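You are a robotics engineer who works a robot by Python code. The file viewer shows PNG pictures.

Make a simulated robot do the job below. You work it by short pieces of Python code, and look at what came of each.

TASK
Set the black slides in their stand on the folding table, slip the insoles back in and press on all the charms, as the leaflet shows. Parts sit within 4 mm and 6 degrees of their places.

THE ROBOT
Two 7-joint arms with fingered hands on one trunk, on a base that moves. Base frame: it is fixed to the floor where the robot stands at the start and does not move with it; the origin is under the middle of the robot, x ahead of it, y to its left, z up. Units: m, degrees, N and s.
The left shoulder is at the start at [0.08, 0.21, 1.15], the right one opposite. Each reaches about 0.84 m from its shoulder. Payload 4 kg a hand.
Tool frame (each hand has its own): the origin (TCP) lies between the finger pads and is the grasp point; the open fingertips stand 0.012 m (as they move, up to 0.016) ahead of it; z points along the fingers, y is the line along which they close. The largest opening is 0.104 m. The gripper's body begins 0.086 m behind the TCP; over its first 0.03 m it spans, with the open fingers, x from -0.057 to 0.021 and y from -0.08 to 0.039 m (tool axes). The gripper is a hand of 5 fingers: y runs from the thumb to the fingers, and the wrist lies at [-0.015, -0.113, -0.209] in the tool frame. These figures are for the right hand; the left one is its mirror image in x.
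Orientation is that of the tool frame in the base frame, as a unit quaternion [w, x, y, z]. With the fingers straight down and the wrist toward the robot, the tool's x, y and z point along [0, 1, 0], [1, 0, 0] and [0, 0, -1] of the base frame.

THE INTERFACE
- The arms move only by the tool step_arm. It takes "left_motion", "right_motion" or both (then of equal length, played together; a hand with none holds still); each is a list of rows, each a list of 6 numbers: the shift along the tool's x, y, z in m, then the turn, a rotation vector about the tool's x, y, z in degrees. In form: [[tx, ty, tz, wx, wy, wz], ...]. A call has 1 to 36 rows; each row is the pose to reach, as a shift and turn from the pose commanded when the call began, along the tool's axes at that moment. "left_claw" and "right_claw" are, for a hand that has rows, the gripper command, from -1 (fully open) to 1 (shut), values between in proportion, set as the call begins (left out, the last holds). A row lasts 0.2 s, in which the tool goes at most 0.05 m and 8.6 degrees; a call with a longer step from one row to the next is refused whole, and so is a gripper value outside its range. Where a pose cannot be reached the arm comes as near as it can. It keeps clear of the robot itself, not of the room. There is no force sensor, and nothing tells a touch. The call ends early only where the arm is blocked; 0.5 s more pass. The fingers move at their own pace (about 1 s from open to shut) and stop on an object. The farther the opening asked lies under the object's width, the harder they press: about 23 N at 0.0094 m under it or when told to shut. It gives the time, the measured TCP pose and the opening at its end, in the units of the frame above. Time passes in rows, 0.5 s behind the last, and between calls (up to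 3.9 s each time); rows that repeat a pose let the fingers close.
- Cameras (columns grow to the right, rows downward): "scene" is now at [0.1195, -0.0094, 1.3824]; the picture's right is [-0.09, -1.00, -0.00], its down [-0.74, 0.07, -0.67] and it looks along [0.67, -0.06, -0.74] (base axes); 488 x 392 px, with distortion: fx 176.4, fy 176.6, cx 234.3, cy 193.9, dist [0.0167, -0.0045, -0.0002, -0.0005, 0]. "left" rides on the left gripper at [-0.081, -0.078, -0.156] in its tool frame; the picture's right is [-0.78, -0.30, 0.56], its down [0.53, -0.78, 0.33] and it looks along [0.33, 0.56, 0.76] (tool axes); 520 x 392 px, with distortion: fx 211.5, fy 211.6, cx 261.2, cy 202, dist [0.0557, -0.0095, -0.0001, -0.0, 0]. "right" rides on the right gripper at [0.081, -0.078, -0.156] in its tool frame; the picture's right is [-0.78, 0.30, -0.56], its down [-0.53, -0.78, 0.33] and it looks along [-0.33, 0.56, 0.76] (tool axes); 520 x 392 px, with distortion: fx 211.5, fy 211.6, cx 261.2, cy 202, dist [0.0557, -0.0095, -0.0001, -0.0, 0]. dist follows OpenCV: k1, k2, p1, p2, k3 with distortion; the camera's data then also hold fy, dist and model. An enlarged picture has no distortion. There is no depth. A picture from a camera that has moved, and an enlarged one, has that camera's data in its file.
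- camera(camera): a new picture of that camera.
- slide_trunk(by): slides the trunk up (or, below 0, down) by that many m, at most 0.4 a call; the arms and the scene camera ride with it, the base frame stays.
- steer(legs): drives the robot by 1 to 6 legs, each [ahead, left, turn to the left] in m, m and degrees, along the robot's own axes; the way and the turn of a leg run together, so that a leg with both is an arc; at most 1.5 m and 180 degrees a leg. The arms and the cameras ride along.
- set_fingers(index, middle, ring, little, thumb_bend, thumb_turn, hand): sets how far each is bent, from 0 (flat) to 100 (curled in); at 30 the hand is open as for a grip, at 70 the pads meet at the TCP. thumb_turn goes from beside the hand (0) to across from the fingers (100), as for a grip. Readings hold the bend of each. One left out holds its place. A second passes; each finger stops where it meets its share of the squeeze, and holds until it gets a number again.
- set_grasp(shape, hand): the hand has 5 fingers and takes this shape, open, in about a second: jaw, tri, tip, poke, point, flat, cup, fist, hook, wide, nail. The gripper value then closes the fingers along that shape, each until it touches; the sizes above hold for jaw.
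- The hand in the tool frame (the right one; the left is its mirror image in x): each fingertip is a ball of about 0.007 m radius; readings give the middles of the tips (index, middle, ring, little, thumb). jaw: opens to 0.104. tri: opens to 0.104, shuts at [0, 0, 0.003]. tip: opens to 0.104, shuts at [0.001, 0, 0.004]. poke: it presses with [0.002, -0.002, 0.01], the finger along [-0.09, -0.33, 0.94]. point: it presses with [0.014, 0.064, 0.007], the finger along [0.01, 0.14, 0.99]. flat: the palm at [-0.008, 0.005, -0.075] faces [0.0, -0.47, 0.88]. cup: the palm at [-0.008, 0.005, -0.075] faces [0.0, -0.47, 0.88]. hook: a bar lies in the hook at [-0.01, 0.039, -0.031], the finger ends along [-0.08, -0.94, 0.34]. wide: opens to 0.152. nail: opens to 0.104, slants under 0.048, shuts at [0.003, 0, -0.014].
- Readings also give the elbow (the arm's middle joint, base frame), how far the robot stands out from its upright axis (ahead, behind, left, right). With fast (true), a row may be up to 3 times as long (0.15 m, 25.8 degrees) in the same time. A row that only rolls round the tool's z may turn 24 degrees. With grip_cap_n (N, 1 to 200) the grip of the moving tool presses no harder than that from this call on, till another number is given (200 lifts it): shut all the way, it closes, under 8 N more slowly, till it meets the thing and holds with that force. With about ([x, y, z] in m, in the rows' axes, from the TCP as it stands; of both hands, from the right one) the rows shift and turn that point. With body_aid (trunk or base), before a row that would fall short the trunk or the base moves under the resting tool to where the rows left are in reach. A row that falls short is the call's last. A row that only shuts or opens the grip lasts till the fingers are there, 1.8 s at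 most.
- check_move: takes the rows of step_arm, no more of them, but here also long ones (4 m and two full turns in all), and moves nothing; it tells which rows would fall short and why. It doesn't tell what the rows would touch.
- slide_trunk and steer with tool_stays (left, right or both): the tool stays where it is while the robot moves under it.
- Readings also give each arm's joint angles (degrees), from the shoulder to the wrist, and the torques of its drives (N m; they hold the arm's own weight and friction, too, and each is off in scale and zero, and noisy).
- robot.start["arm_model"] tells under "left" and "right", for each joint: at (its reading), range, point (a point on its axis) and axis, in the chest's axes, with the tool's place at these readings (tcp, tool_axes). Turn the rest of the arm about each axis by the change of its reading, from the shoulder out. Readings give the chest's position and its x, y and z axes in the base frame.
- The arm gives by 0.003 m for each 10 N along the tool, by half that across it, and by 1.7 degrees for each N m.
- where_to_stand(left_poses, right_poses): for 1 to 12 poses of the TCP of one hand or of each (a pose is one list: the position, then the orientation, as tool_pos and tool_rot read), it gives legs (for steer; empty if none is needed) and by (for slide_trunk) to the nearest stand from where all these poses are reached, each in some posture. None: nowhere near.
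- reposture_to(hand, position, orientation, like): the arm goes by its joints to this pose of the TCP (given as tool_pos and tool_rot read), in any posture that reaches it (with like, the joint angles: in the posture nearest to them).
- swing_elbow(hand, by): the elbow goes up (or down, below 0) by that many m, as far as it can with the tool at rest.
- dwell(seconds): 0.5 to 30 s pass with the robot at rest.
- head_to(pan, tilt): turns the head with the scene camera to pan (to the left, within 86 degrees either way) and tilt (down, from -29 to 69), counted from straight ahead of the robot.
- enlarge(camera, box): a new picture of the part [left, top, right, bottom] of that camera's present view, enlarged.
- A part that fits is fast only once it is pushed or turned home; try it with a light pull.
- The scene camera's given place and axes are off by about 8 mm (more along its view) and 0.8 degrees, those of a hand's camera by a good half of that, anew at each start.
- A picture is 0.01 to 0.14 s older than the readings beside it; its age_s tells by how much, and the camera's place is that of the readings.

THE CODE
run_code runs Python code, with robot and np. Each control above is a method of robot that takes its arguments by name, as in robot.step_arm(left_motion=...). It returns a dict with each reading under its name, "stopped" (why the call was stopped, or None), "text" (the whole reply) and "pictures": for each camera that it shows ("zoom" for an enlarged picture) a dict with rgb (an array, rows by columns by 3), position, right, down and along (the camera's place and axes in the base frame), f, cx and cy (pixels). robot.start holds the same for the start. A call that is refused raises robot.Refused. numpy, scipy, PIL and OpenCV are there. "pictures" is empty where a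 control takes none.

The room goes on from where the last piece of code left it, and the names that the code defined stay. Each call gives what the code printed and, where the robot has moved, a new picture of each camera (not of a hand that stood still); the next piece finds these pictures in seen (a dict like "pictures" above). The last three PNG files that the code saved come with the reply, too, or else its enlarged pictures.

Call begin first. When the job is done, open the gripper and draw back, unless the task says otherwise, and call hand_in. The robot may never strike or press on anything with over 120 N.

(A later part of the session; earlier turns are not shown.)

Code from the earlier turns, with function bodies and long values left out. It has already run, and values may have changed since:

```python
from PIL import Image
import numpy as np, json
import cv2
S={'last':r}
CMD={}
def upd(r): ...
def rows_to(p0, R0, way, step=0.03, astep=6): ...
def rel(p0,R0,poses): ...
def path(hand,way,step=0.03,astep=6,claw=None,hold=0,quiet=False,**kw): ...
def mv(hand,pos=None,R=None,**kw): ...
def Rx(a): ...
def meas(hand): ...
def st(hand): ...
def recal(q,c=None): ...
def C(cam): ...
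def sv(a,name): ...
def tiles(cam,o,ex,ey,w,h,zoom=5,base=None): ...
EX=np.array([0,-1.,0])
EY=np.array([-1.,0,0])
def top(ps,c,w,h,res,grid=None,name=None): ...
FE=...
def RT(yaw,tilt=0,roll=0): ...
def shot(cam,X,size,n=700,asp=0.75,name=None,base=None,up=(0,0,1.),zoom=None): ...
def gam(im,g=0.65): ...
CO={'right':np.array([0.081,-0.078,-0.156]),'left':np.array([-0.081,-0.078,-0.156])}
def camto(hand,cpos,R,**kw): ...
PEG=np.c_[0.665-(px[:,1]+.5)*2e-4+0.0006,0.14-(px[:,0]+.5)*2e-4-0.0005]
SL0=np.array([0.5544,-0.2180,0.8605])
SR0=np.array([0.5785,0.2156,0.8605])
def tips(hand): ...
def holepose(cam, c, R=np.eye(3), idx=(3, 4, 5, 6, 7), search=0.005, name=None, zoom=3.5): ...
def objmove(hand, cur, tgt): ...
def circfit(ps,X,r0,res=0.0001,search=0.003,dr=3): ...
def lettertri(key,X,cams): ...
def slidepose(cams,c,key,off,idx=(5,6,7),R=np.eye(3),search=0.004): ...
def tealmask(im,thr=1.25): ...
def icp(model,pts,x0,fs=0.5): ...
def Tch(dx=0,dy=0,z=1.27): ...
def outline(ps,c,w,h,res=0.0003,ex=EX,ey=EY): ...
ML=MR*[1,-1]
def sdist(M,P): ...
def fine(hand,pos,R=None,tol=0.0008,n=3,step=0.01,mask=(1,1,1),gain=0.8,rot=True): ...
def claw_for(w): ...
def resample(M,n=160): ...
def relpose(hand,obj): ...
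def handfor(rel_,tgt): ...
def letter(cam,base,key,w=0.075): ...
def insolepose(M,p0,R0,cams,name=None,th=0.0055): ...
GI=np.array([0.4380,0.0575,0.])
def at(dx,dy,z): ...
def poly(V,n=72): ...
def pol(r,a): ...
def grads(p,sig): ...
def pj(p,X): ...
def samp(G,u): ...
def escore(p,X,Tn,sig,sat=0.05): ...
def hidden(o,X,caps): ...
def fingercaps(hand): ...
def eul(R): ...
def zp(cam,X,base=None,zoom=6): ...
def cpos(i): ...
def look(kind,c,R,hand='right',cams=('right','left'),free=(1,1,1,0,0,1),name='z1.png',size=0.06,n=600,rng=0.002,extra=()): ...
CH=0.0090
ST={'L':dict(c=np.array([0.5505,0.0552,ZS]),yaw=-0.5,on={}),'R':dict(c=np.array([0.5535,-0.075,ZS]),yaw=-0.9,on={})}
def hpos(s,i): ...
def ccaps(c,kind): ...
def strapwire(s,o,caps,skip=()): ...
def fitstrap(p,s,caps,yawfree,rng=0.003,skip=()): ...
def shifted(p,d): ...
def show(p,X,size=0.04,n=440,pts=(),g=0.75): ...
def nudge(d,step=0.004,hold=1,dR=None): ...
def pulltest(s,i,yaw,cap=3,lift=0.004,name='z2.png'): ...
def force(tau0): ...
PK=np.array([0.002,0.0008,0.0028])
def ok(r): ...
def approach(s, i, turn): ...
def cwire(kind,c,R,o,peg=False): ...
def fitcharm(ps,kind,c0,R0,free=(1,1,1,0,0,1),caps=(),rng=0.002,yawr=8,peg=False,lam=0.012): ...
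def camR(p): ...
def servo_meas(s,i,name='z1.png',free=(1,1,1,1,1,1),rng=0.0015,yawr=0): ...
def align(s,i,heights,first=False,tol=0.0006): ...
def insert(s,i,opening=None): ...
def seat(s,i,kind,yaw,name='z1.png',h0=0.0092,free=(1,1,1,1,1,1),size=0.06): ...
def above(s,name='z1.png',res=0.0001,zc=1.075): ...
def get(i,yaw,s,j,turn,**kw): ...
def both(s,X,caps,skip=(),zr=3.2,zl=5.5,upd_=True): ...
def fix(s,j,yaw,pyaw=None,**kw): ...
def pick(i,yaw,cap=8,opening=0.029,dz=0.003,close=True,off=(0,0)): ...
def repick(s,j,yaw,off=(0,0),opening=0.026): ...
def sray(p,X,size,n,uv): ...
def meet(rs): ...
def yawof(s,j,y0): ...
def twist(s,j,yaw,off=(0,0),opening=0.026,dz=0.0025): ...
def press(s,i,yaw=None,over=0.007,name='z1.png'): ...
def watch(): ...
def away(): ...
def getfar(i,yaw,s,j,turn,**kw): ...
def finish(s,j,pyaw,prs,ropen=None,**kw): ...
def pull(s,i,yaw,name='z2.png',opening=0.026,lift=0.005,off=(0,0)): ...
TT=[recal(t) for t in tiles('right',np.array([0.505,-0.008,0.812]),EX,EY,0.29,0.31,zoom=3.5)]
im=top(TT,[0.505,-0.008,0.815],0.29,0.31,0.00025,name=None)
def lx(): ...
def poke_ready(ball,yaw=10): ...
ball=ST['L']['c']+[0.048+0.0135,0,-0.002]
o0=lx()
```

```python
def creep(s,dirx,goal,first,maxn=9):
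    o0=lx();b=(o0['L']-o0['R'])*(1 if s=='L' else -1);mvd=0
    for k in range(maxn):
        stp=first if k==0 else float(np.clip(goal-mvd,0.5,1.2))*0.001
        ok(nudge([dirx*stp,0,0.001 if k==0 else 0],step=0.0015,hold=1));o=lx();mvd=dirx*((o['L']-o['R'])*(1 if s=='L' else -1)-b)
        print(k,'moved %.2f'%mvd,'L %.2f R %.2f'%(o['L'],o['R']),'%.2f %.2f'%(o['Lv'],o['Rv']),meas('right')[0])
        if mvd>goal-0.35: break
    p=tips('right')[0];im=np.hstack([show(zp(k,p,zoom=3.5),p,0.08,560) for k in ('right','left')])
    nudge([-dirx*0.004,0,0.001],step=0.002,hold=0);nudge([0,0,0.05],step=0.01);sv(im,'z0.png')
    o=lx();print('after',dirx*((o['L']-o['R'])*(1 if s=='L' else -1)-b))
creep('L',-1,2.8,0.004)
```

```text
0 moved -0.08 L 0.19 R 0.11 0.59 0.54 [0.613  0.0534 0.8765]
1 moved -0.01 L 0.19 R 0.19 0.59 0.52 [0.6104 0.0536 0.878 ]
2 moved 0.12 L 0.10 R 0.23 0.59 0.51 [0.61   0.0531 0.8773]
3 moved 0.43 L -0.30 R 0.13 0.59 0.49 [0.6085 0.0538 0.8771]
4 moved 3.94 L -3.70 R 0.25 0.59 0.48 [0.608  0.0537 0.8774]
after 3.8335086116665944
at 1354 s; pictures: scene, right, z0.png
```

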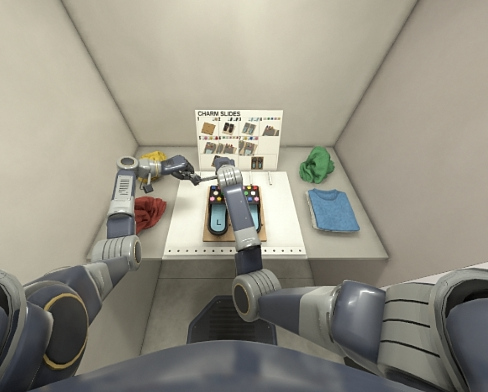

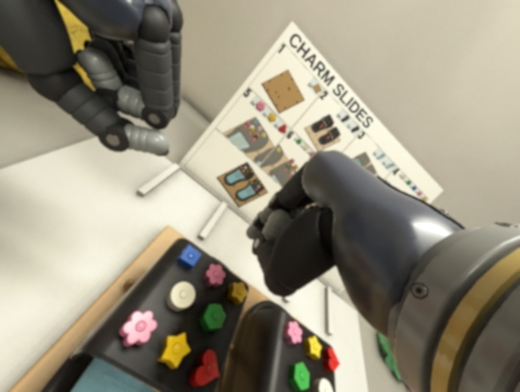

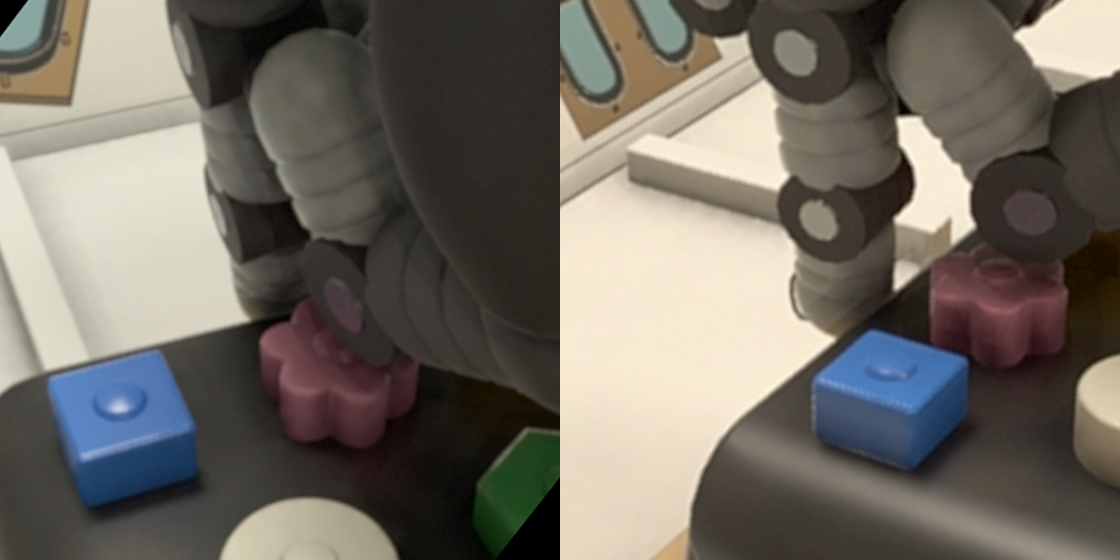

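```python
ST['L']['c']=ST['L']['c']+[-0.0038,0,0]
mv('right',np.array([0.56,-0.06,0.97]),RT(20),quiet=True);away()
def look(cp,c,w,h,res=0.0002,zoom=4,R=None):
    R=RT(25,-10) if R is None else R
    t=robot.check_move(right_motion=rel(*CMD['right'],rows_to(*CMD['right'],[(np.array(cp)-R@CO['right'],R)],0.04,8)))['text']
    if 'every row is in reach' not in t: print(t[:400]);raise RuntimeError('reach')
    camto('right',np.array(cp),R,quiet=True)
    T=[recal(t) for t in tiles('right',np.array(c),EX,EY,w,h,zoom=zoom)];print(T[0]['position'],len(T))
    return T,gam(top(T,c,w,h,res),0.7)
TH,im=look([0.385,-0.008,1.13],[0.42,-0.008,0.815],0.27,0.11,R=RT(35,0));sv(im,'z0.png')
TF2,im=look([0.63,-0.008,1.13],[0.60,-0.008,0.815],0.27,0.12,R=RT(35,0));sv(im,'z1.png')
```

```text
[ 0.3822 -0.0159  1.1322] 7
[ 0.626  -0.0162  1.1314] 7
at 1362 s; pictures: scene, right, left, z0.png, z1.png
```

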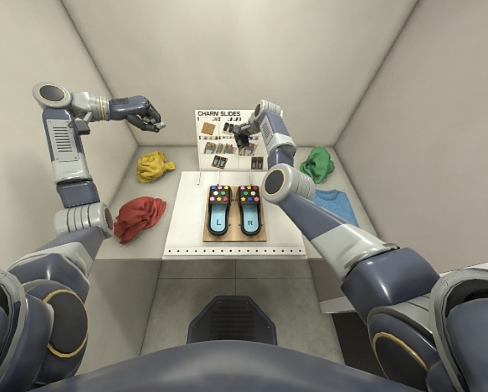

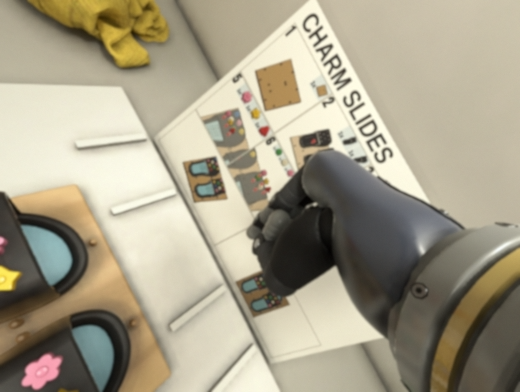

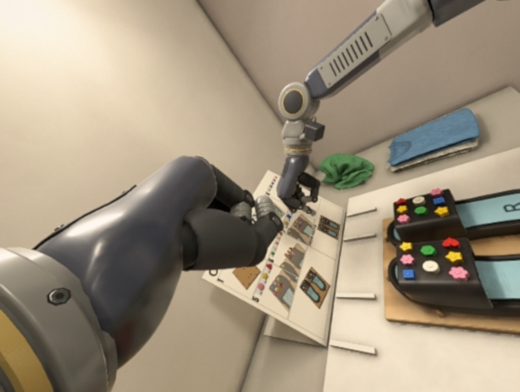

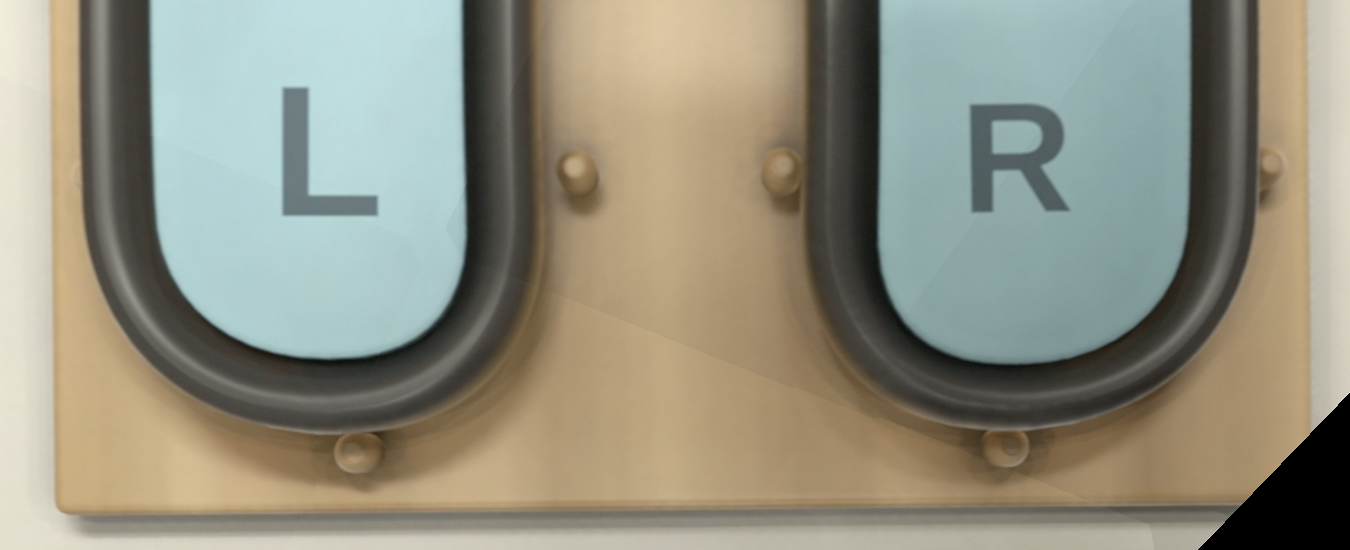

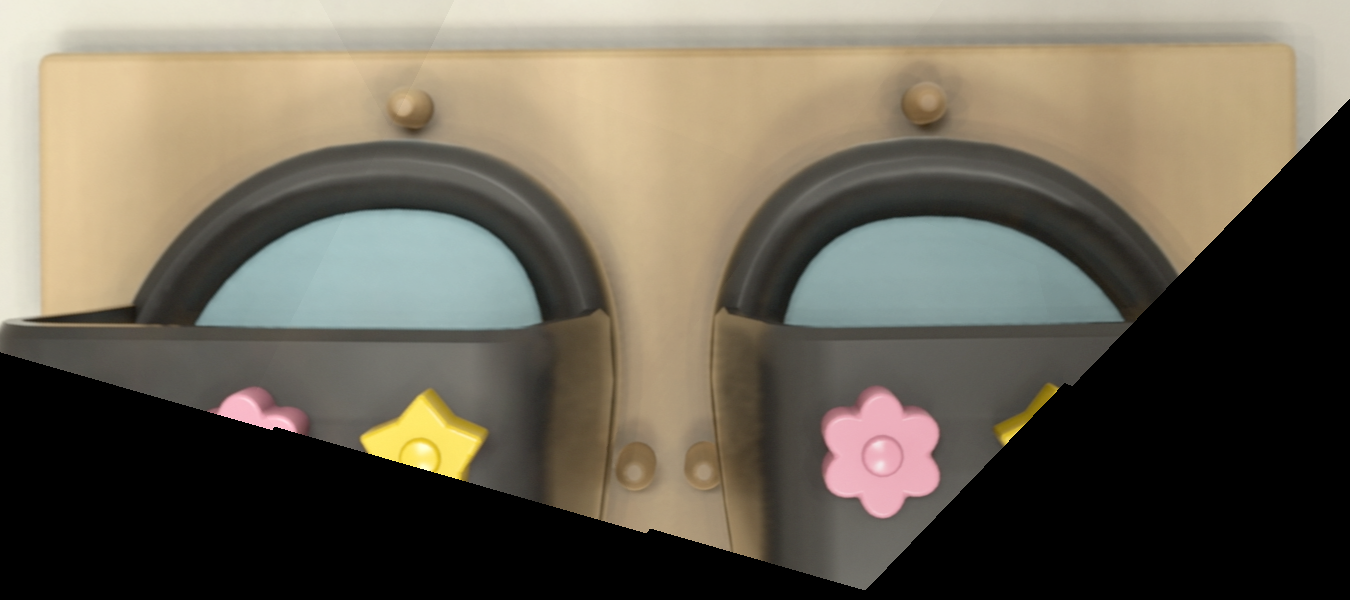

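```python
st('right')
ok(mv('right',np.array([0.54,-0.08,0.975]),RT(10),step=0.025,quiet=True));watch()
def drag(s,j,yaw,goal,dy=0,off=(0,0),opening=0.0215):
    c=hpos(s,j)+[0,0,CH];Rg=RT(yaw);tt=c+Rg@[off[0],off[1],0]
    if S['last']['right_shape']!='tip': upd(robot.set_grasp(shape='tip',hand='right'))
    ok(mv('right',tt+[0,0,0.03],Rg,step=0.015,astep=5,hold=3,quiet=True,claw=claw_for(opening),grip_cap_n=8))
    fine('right',tt+[0,0,0.014],Rg,n=2,step=0.008,tol=0.001)
    def rel_():
        o=lx();return (o['L']-o['R'])*(1 if s=='L' else -1),o
    b,o=rel_();print('start',o)
    ok(nudge([0,0,-0.0105],step=0.003))
    upd(robot.step_arm(right_motion=[[0]*6]*10,right_claw=1.0,grip_cap_n=5));print('opening',S['last']['right_opening'])
    for k in range(7):
        m,o=rel_();m-=b;print(k,'moved %.2f'%m,'%.2f %.2f'%(o['Lv'],o['Rv']),meas('right')[0])
        if abs(goal-m)<0.4 and (k>0 or not dy): break
        ok(nudge([np.clip(goal-m,-1.2,1.2)*0.001,dy*0.001*(k==0),0],step=0.001,hold=1))
    im=np.hstack([show(zp(k,c,zoom=4),c,0.07,520) for k in ('right','left')]);sv(im,'z0.png')
    upd(robot.step_arm(right_motion=[[0]*6]*5,right_claw=claw_for(opening),grip_cap_n=8))
    nudge([0,0,0.012],step=0.004,hold=0);nudge([0,0,0.03],step=0.01)
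    m,o=rel_();print('after %.2f'%(m-b));ST[s]['c']=ST[s]['c']+[(m-b)/1000,dy/1000,0]
drag('R',6,1,2.1,dy=-0.8,off=(-0.0005,0.001))
```

```text
right t 1362.2 pos [ 0.7379 -0.0302  0.9725] err mm [-2.5 -0.6 -1.5] rot err [0.  0.3 0.3] open 0.0 q [-14.8, 75.1, 35.9, 16.2, -13.5, -57.0, -36.4] elbow [ 0.35 -0.12  1.17] stopped None
right fine [ 0.5216 -0.0726  0.8986] err [-0.9  0.4 -0.4] [-0.1 -0.2  0.3] cmd-off [1.4 1.1 1.1] n 1
start {'L': np.float64(1.225342785004077), 'Lv': np.float64(0.6978533839095111), 'R': np.float64(1.4938601144012387), 'Rv': np.float64(0.6804189969957591)}
opening 0.0109
0 moved -0.23 0.70 0.68 [ 0.5221 -0.073   0.8884]
1 moved -0.17 0.70 0.68 [ 0.5239 -0.0731  0.8883]
2 moved 0.50 0.70 0.68 [ 0.5239 -0.0723  0.8894]
3 moved 2.37 0.70 0.64 [ 0.5278 -0.0742  0.8883]
after 2.48
at 1382 s; pictures: scene, right, left, z0.png
```

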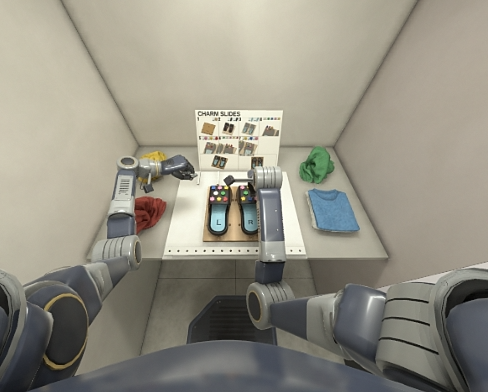

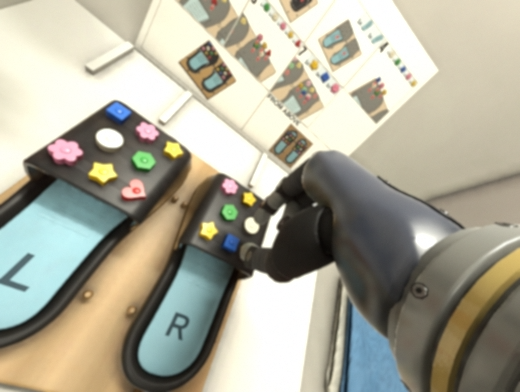

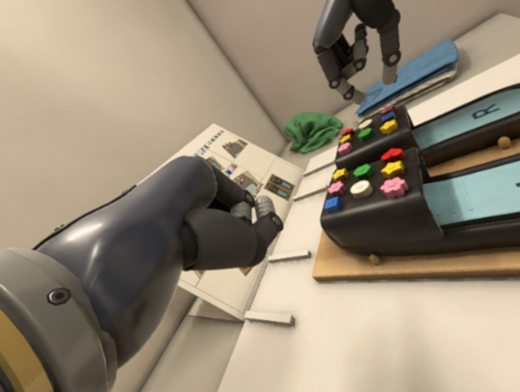

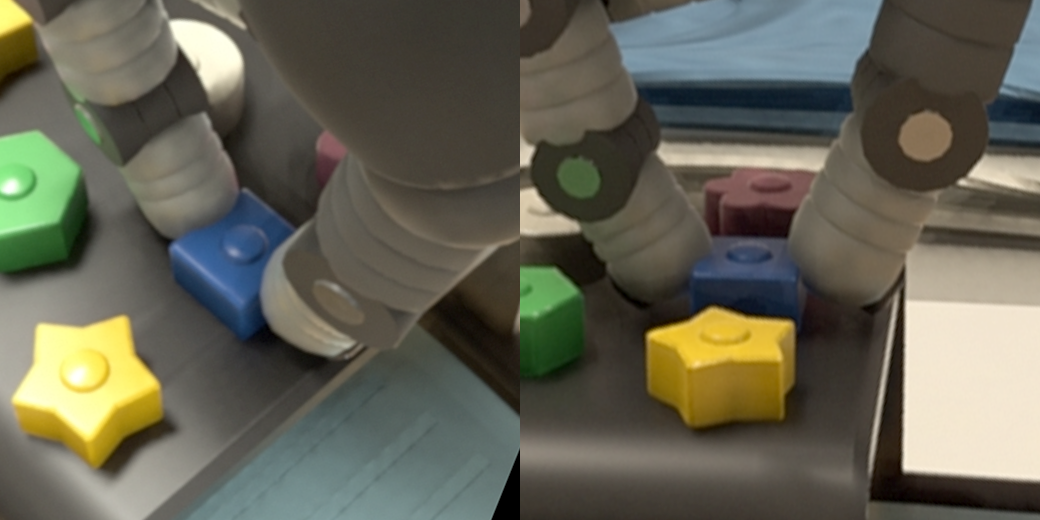

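```python
ST['L']['c']=ST['L']['c']+[0.0007,0,0]
mv('right',hpos('L',6)+[0,0,0.06],RT(0),step=0.02,quiet=True)
drag('L',6,0,1.5,dy=-0.6,off=(0,0.001),opening=0.0245)
mv('right',np.array([0.53,-0.03,0.975]),RT(20),quiet=True);away()
TH,im=look([0.385,-0.002,1.13],[0.42,-0.008,0.815],0.27,0.11,R=RT(35,0));sv(im,'z1.png')
TF2,im=look([0.60,-0.002,1.16],[0.59,-0.008,0.815],0.27,0.14,R=RT(35,-8));sv(im,'z2.png');st('right')
```

```text
right fine [0.5239 0.0562 0.9   ] err [ 1.4 -0.3  1. ] [ 0.  0. -0.] cmd-off [ 2.8 -1.2  1.2] n 1
start {'L': np.float64(0.49796932500863084), 'Lv': np.float64(0.6685040069396707), 'R': np.float64(1.9151527598684415), 'Rv': np.float64(0.3686610334334635)}
opening 0.0123
0 moved 0.75 0.62 0.33 [0.5234 0.0552 0.8888]
1 moved 0.73 0.62 0.34 [0.5239 0.0547 0.8879]
2 moved 0.66 0.62 0.35 [0.5243 0.055  0.8878]
3 moved 1.89 0.58 0.35 [0.5252 0.0547 0.8887]
after 3.71
[ 0.3805 -0.0088  1.1305] 7
[ 0.596  -0.008   1.1629] 7
right t 1405.6 pos [ 0.6915 -0.0342  0.9938] err mm [-0.4  2.3 -0.9] rot err [0.1 0.3 0.1] open 0.0246 q [-20.9, 70.9, 34.3, 33.3, -16.8, -74.5, -33.4] elbow [ 0.33 -0.1   1.16] stopped None
at 1406 s; pictures: scene, right, left, z0.png, z1.png, z2.png
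```

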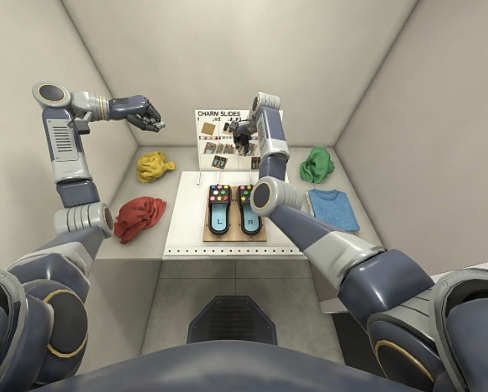

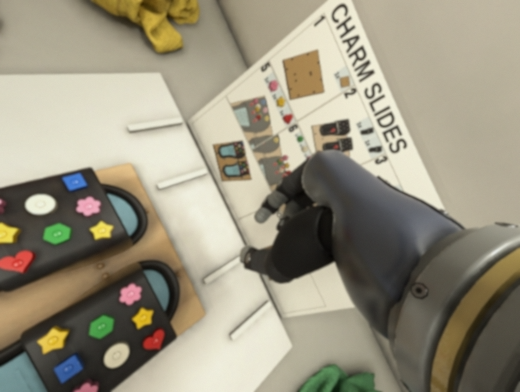

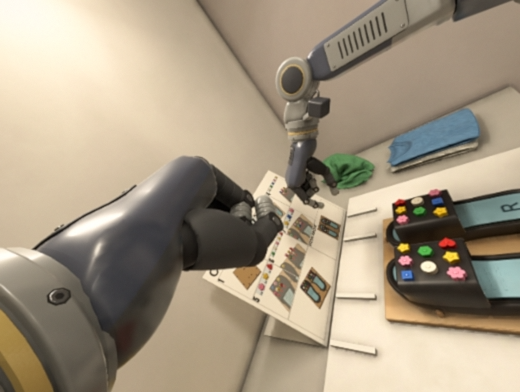

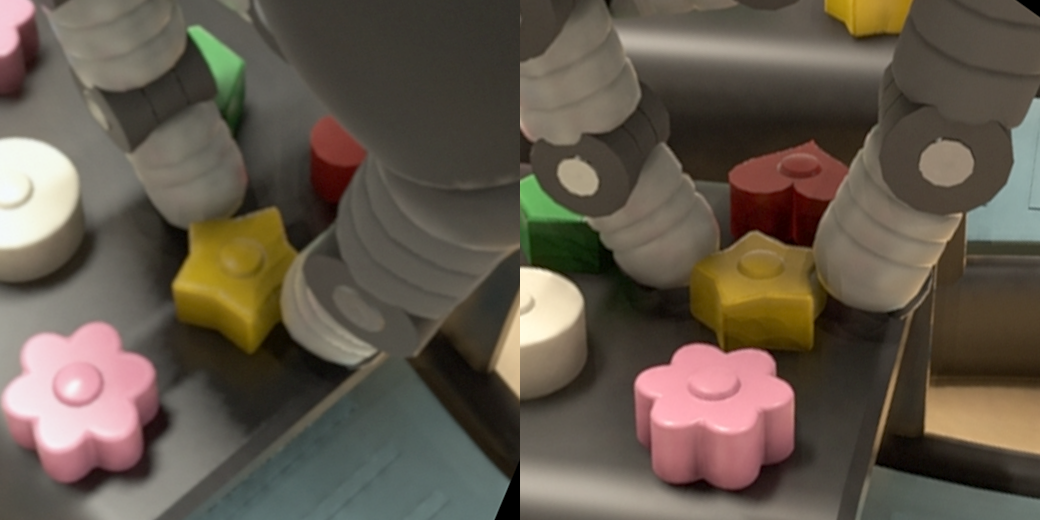

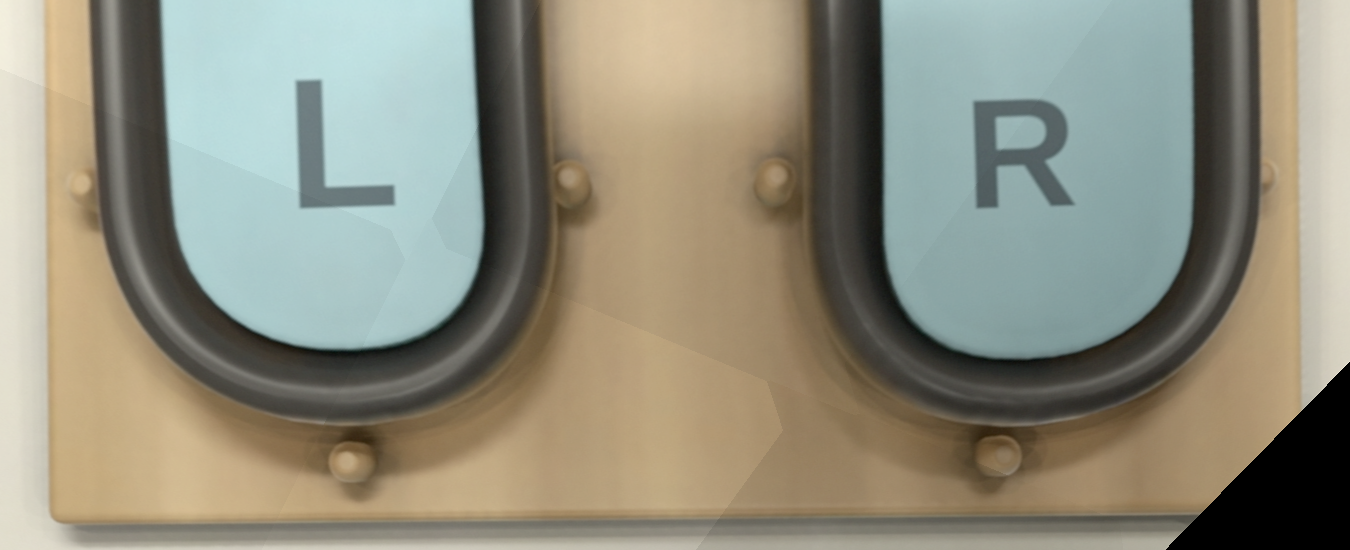

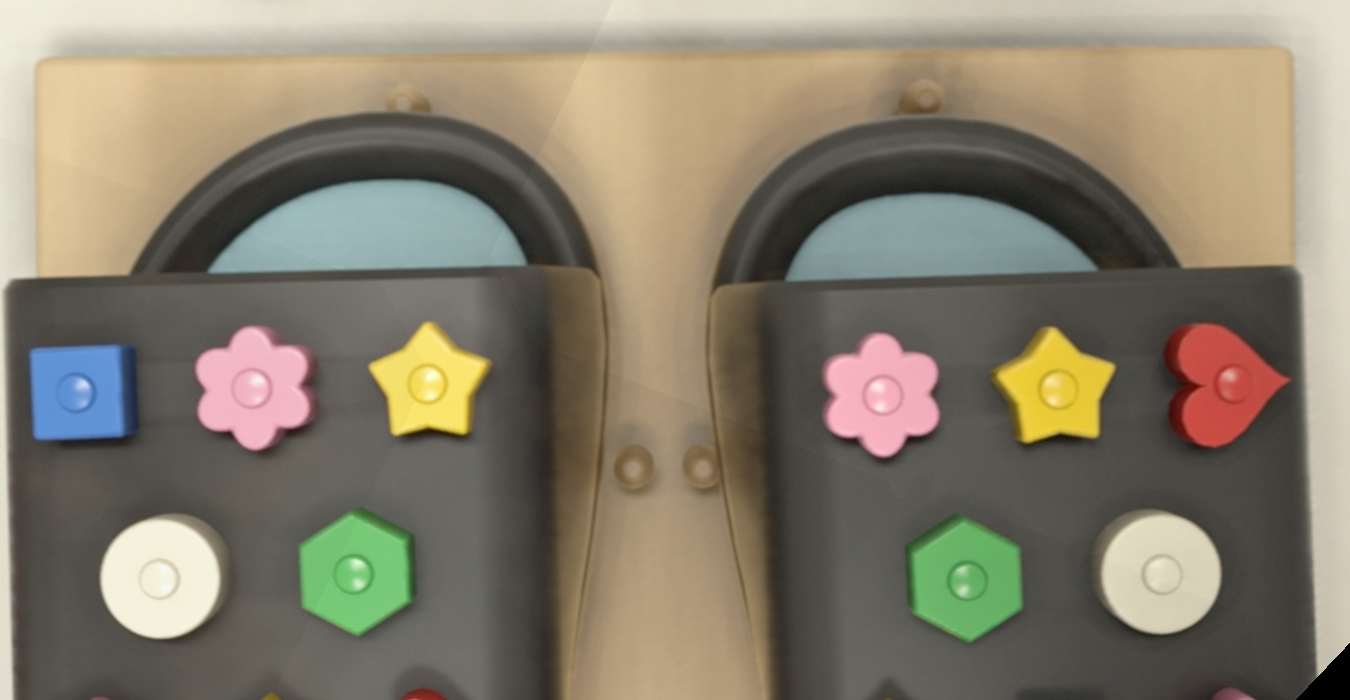

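```python
ok(mv('right',np.array([0.54,-0.02,0.975]),RT(10),step=0.025,quiet=True));watch()
ST['L']['c']=np.array([0.5545,0.0566,0.876]);ST['L']['yaw']=1.4;ST['R']['c']=np.array([0.5535,-0.072,0.876]);ST['R']['yaw']=1.7
ok(mv('right',hpos('L',7)+[0,0,0.06],RT(-42),step=0.02,astep=5,hold=2,quiet=True))
for k in range(2): both('L',ST['L']['c'],fingercaps('right'))
drag('L',7,-42,-2.0,dy=0.0,off=(-0.0006,-0.001),opening=0.028)
```

```text
strap L [0.5548 0.0569] yaw 1.37 shift R [1.3 0.7 0.9] 0.72 559 L [-0.5  1.3 -1. ] 0.70 580
   strap L [0.555 0.057] yaw 1.41 shift R [1.  0.7 1.3] 0.73 559 L [-0.7  1.1 -1. ] 0.70 582
right fine [0.5241 0.03   0.8987] err [-0.4  1.4 -0.3] [ 0.2  0.2 -0.1] cmd-off [1.9 0.9 0.9] n 1
start {'L': np.float64(-0.6252608755278579), 'Lv': np.float64(0.692798405951504), 'R': np.float64(1.391422709972347), 'Rv': np.float64(0.5818815842195352)}
opening 0.0088
0 moved 0.09 0.68 0.48 [0.5245 0.0291 0.8901]
1 moved 0.41 0.68 0.50 [0.524  0.0292 0.89  ]
2 moved 0.62 0.68 0.50 [0.5233 0.0291 0.8887]
3 moved -0.72 0.67 0.50 [0.5211 0.0302 0.8879]
4 moved -1.70 0.64 0.48 [0.5213 0.03   0.8892]
after -1.94
at 1427 s; pictures: scene, right, left, z0.png
```

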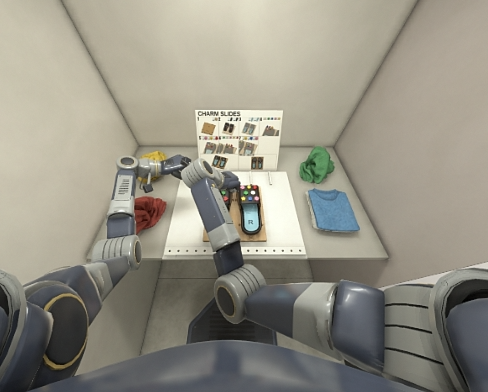

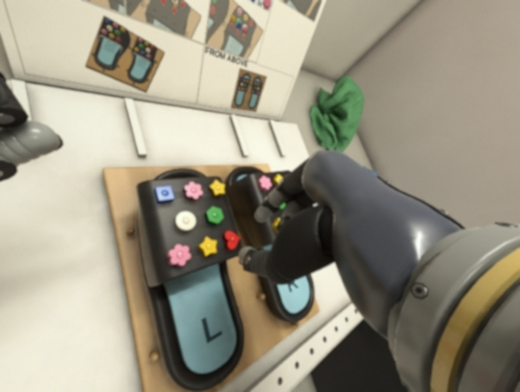

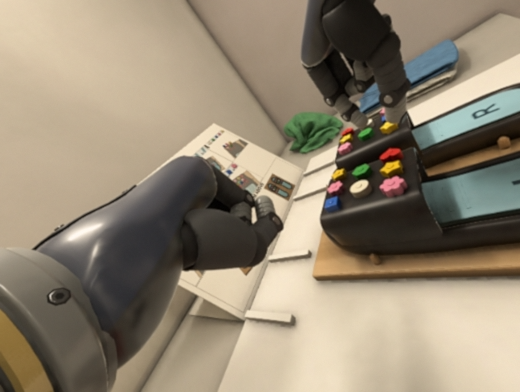

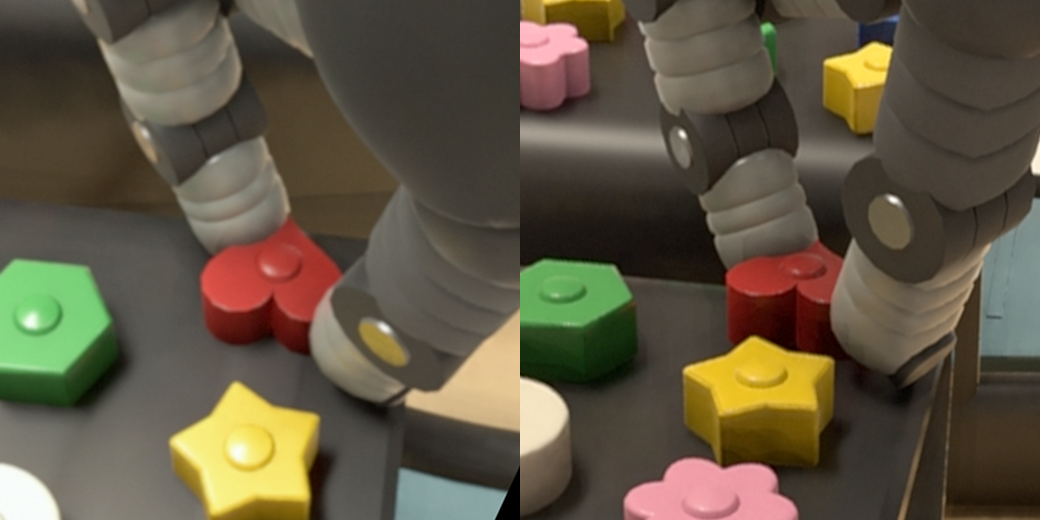

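```python
ok(mv('right',np.array([0.53,-0.10,0.975]),RT(10),step=0.02,quiet=True))
V=shot('left',np.array([0.553,-0.005,0.875]),0.15,1000,0.75);side=gam(V['rgb'],0.75)
away()
ok(mv('right',np.array([0.56,-0.02,0.96]),RT(20),step=0.02,quiet=True))
above('L','z0.png');iL=np.array(Image.open('z0.png'));above('R','z0.png');iR=np.array(Image.open('z0.png'))
sv(np.hstack([cv2.resize(i,(700,700),interpolation=cv2.INTER_AREA) for i in (iL,iR)]),'z0.png');sv(side,'z2.png')
mv('right',np.r_[CMD['right'][0][:2],0.975],quiet=True)
TH,im1=look([0.385,-0.002,1.13],[0.42,-0.008,0.815],0.27,0.11,R=RT(35,0))
TF2,im2=look([0.615,-0.002,1.16],[0.61,-0.008,0.815],0.27,0.10,R=RT(35,-8));sv(np.vstack([im2,im1]),'z1.png')
ok(mv('right',np.array([0.55,-0.10,1.0]),RT(20),step=0.025,quiet=True))
```

```text
strap [0.552  0.0547 0.876 ] yaw 0.54 [-1.0093 -2.3276 -0.2538] 0.7608600432431102
   0 square off mm [-0.1  0. ] yaw error 0.4 0.80
   1 flower off mm [-0. -0.] yaw error 1.7 0.73
   2 star off mm [-0.1 -0.2] yaw error 0.4 0.79
   3 disc off mm [-0.3 -0.1] yaw error 0.0 0.80
   4 hex off mm [-0.5 -0. ] yaw error 1.5 0.74
   5 flower off mm [-0.2 -0.1] yaw error 0.7 0.67
   6 star off mm [ 0.1 -0.2] yaw error 0.6 0.77
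   7 heart off mm [-0.   0.2] yaw error -3.0 0.64
strap [ 0.5547 -0.0709  0.876 ] yaw 1.75 [1.1754 1.1349 1.0403] 0.7525255060442493
   0 flower off mm [0.2 0.3] yaw error -0.3 0.72
   1 star off mm [ 0.3 -0.2] yaw error 2.2 0.79
   2 heart off mm [ 0.4 -0.2] yaw error 2.2 0.75
   3 hex off mm [-0.2 -0.3] yaw error 1.3 0.73
   4 disc off mm [-0.2 -0.2] yaw error 0.0 0.80
   5 star off mm [-0.1  0.4] yaw error -1.5 0.74
   6 square off mm [ 0.1 -0.2] yaw error 0.4 0.74
   7 flower off mm [ 0.1 -0.3] yaw error -1.9 0.68
[ 0.38   -0.0091  1.1308] 7
[ 0.6113 -0.0092  1.1624] 7
at 1444 s; pictures: scene, right, left, z0.png, z2.png, z1.png
```

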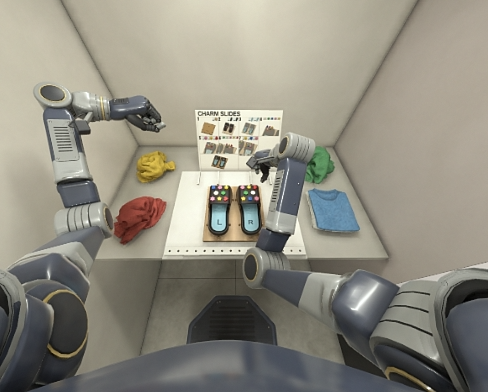

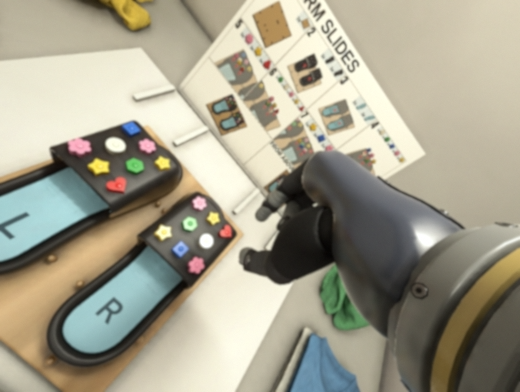

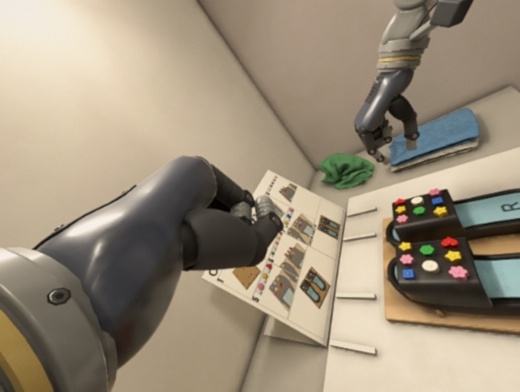

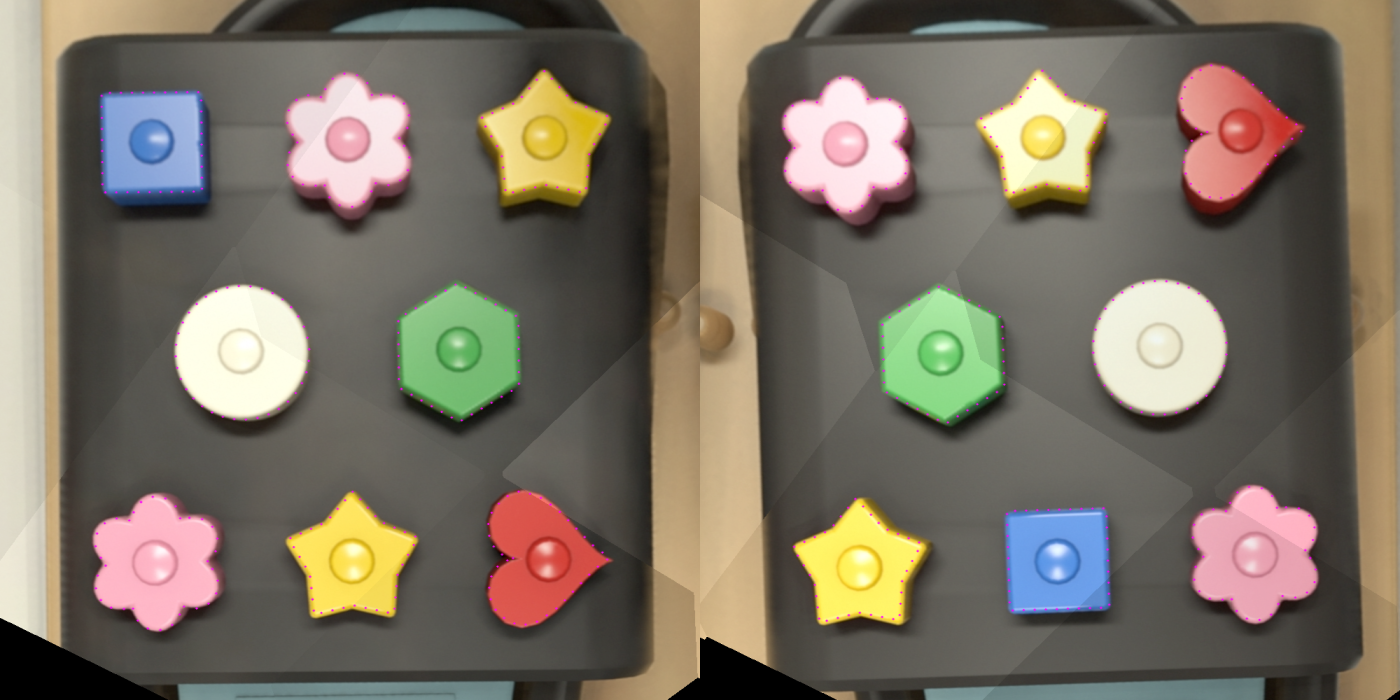

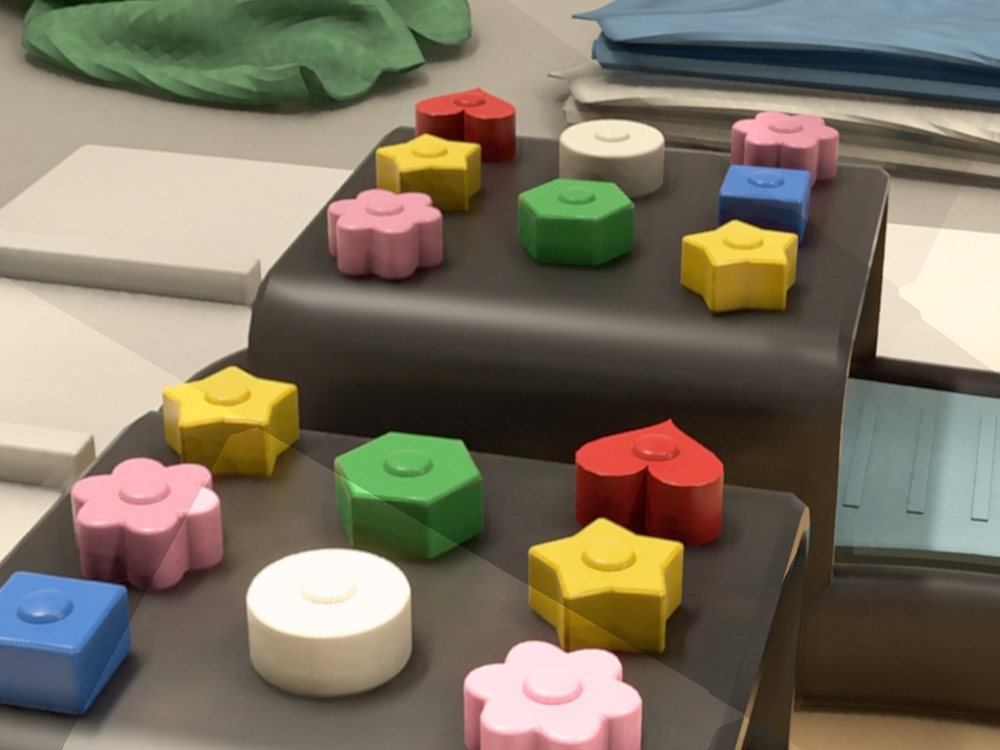

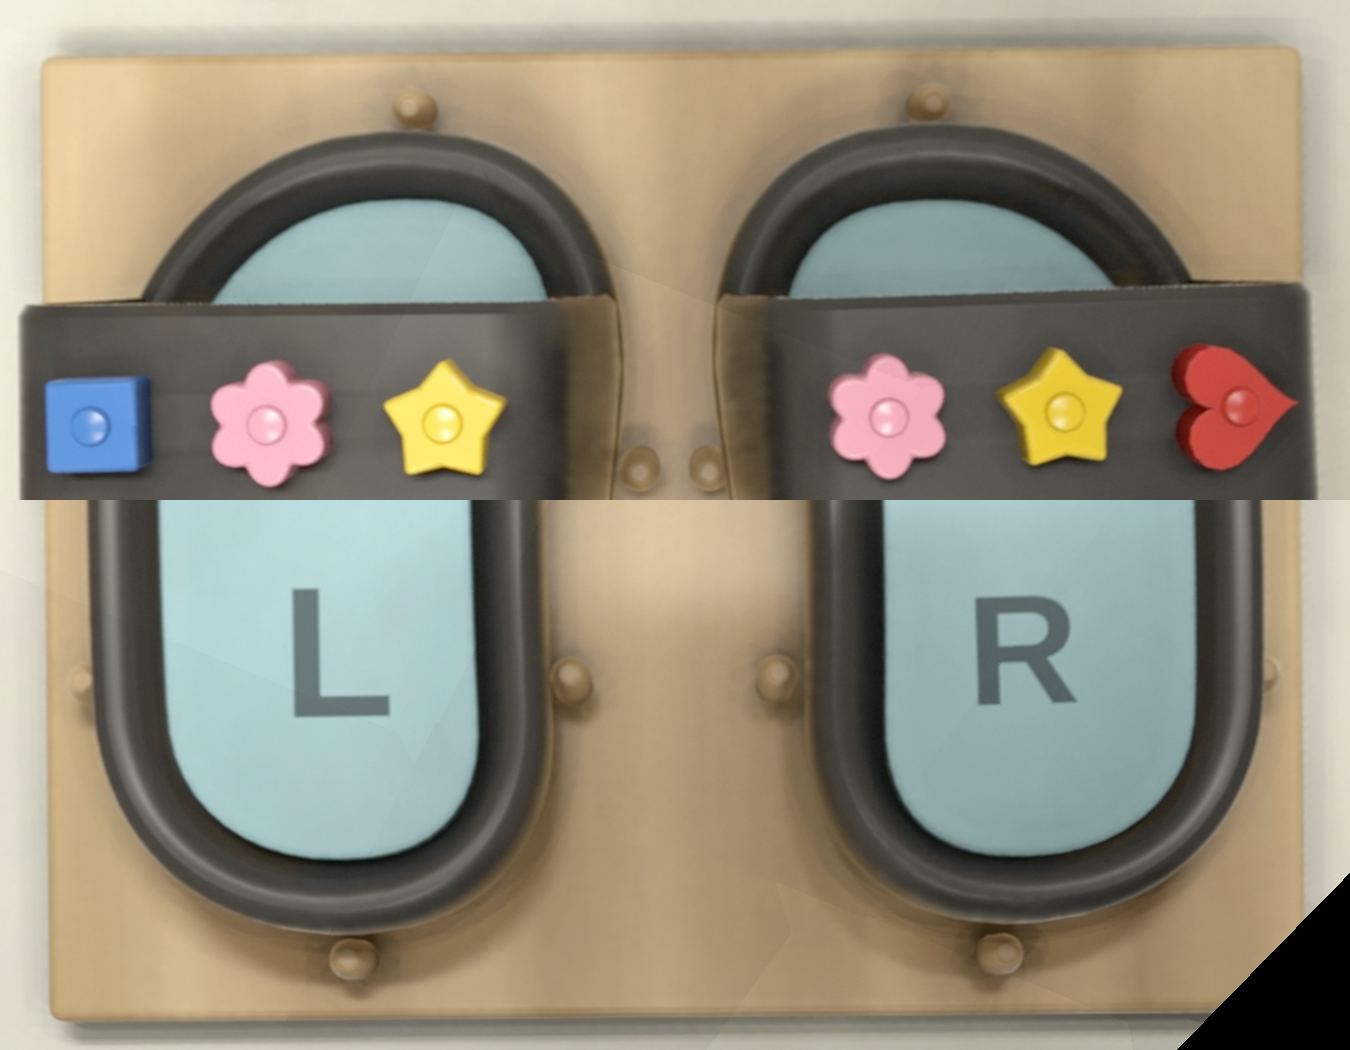

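```python
def safe(hand,way):
    t=robot.check_move(**{hand+'_motion':rel(*CMD[hand],rows_to(*CMD[hand],way,0.04,8))})['text']
    if 'every row is in reach' not in t: print(t[:400]);return False
    ok(path(hand,way,step=0.025,hold=1,quiet=True));return True
print(safe('right',[(np.array([0.50,-0.18,1.06]),RT(15,25)),(np.array([0.46,-0.26,1.12]),RT(10,55))]))
print(safe('left',[(np.array([0.55,0.25,1.15]),RT(-40,45)),(np.array([0.46,0.27,1.13]),RT(-10,55))]))
for h_ in ('right','left'): upd(robot.set_grasp(shape='jaw',hand=h_))
upd(robot.step_arm(right_motion=[[0]*6]*5,left_motion=[[0]*6]*5,right_claw=-1.0,left_claw=-1.0,grip_cap_n=200))
upd(robot.dwell(seconds=2));st('right');st('left');print(S['last']['stands out'])
V=shot('scene',np.array([0.53,0.0,0.83]),0.75,1000,0.75);sv(gam(V['rgb'],0.9),'z0.png')
```

```text
True
True
right t 1455.9 pos [ 0.4588 -0.2601  1.1183] err mm [-1.2 -0.1 -1.7] rot err [ 0.2  0.3 -0. ] open 0.0982 q [-38.4, -21.8, 62.2, 129.3, 64.9, -32.6, -37.6] elbow [-0.03 -0.27  0.99] stopped None
left t 1455.9 pos [0.4584 0.2689 1.1319] err mm [-1.6 -1.1  1.9] rot err [0.2 0.2 0. ] open 0.0959 q [37.9, -4.9, -0.6, 129.8, 63.8, -55.0, -47.6] elbow [0.04 0.18 0.97] stopped None
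[0.511, 0.27, 0.379, 0.371]
at 1457 s; pictures: scene, right, left, z0.png
```

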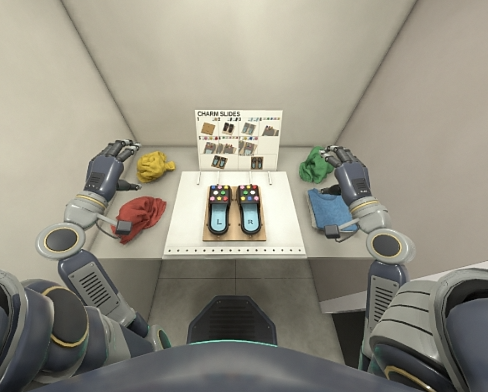

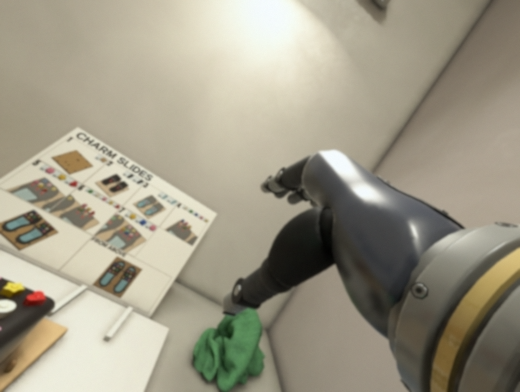

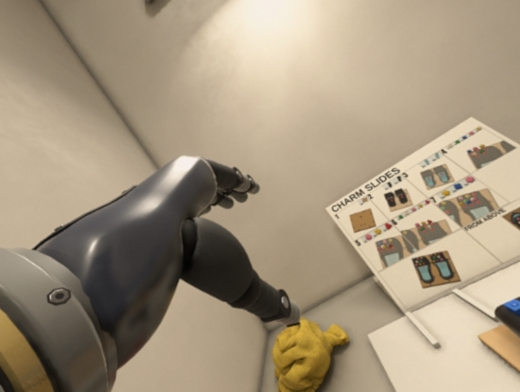

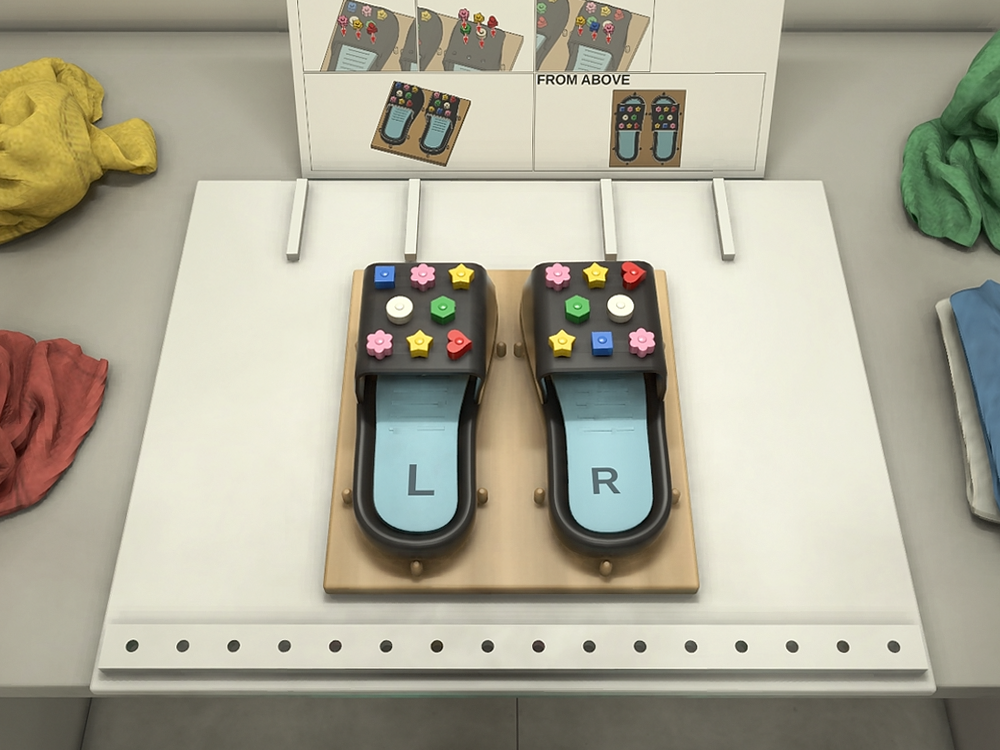

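Request:
hand_in()

```text
Handed in.
```

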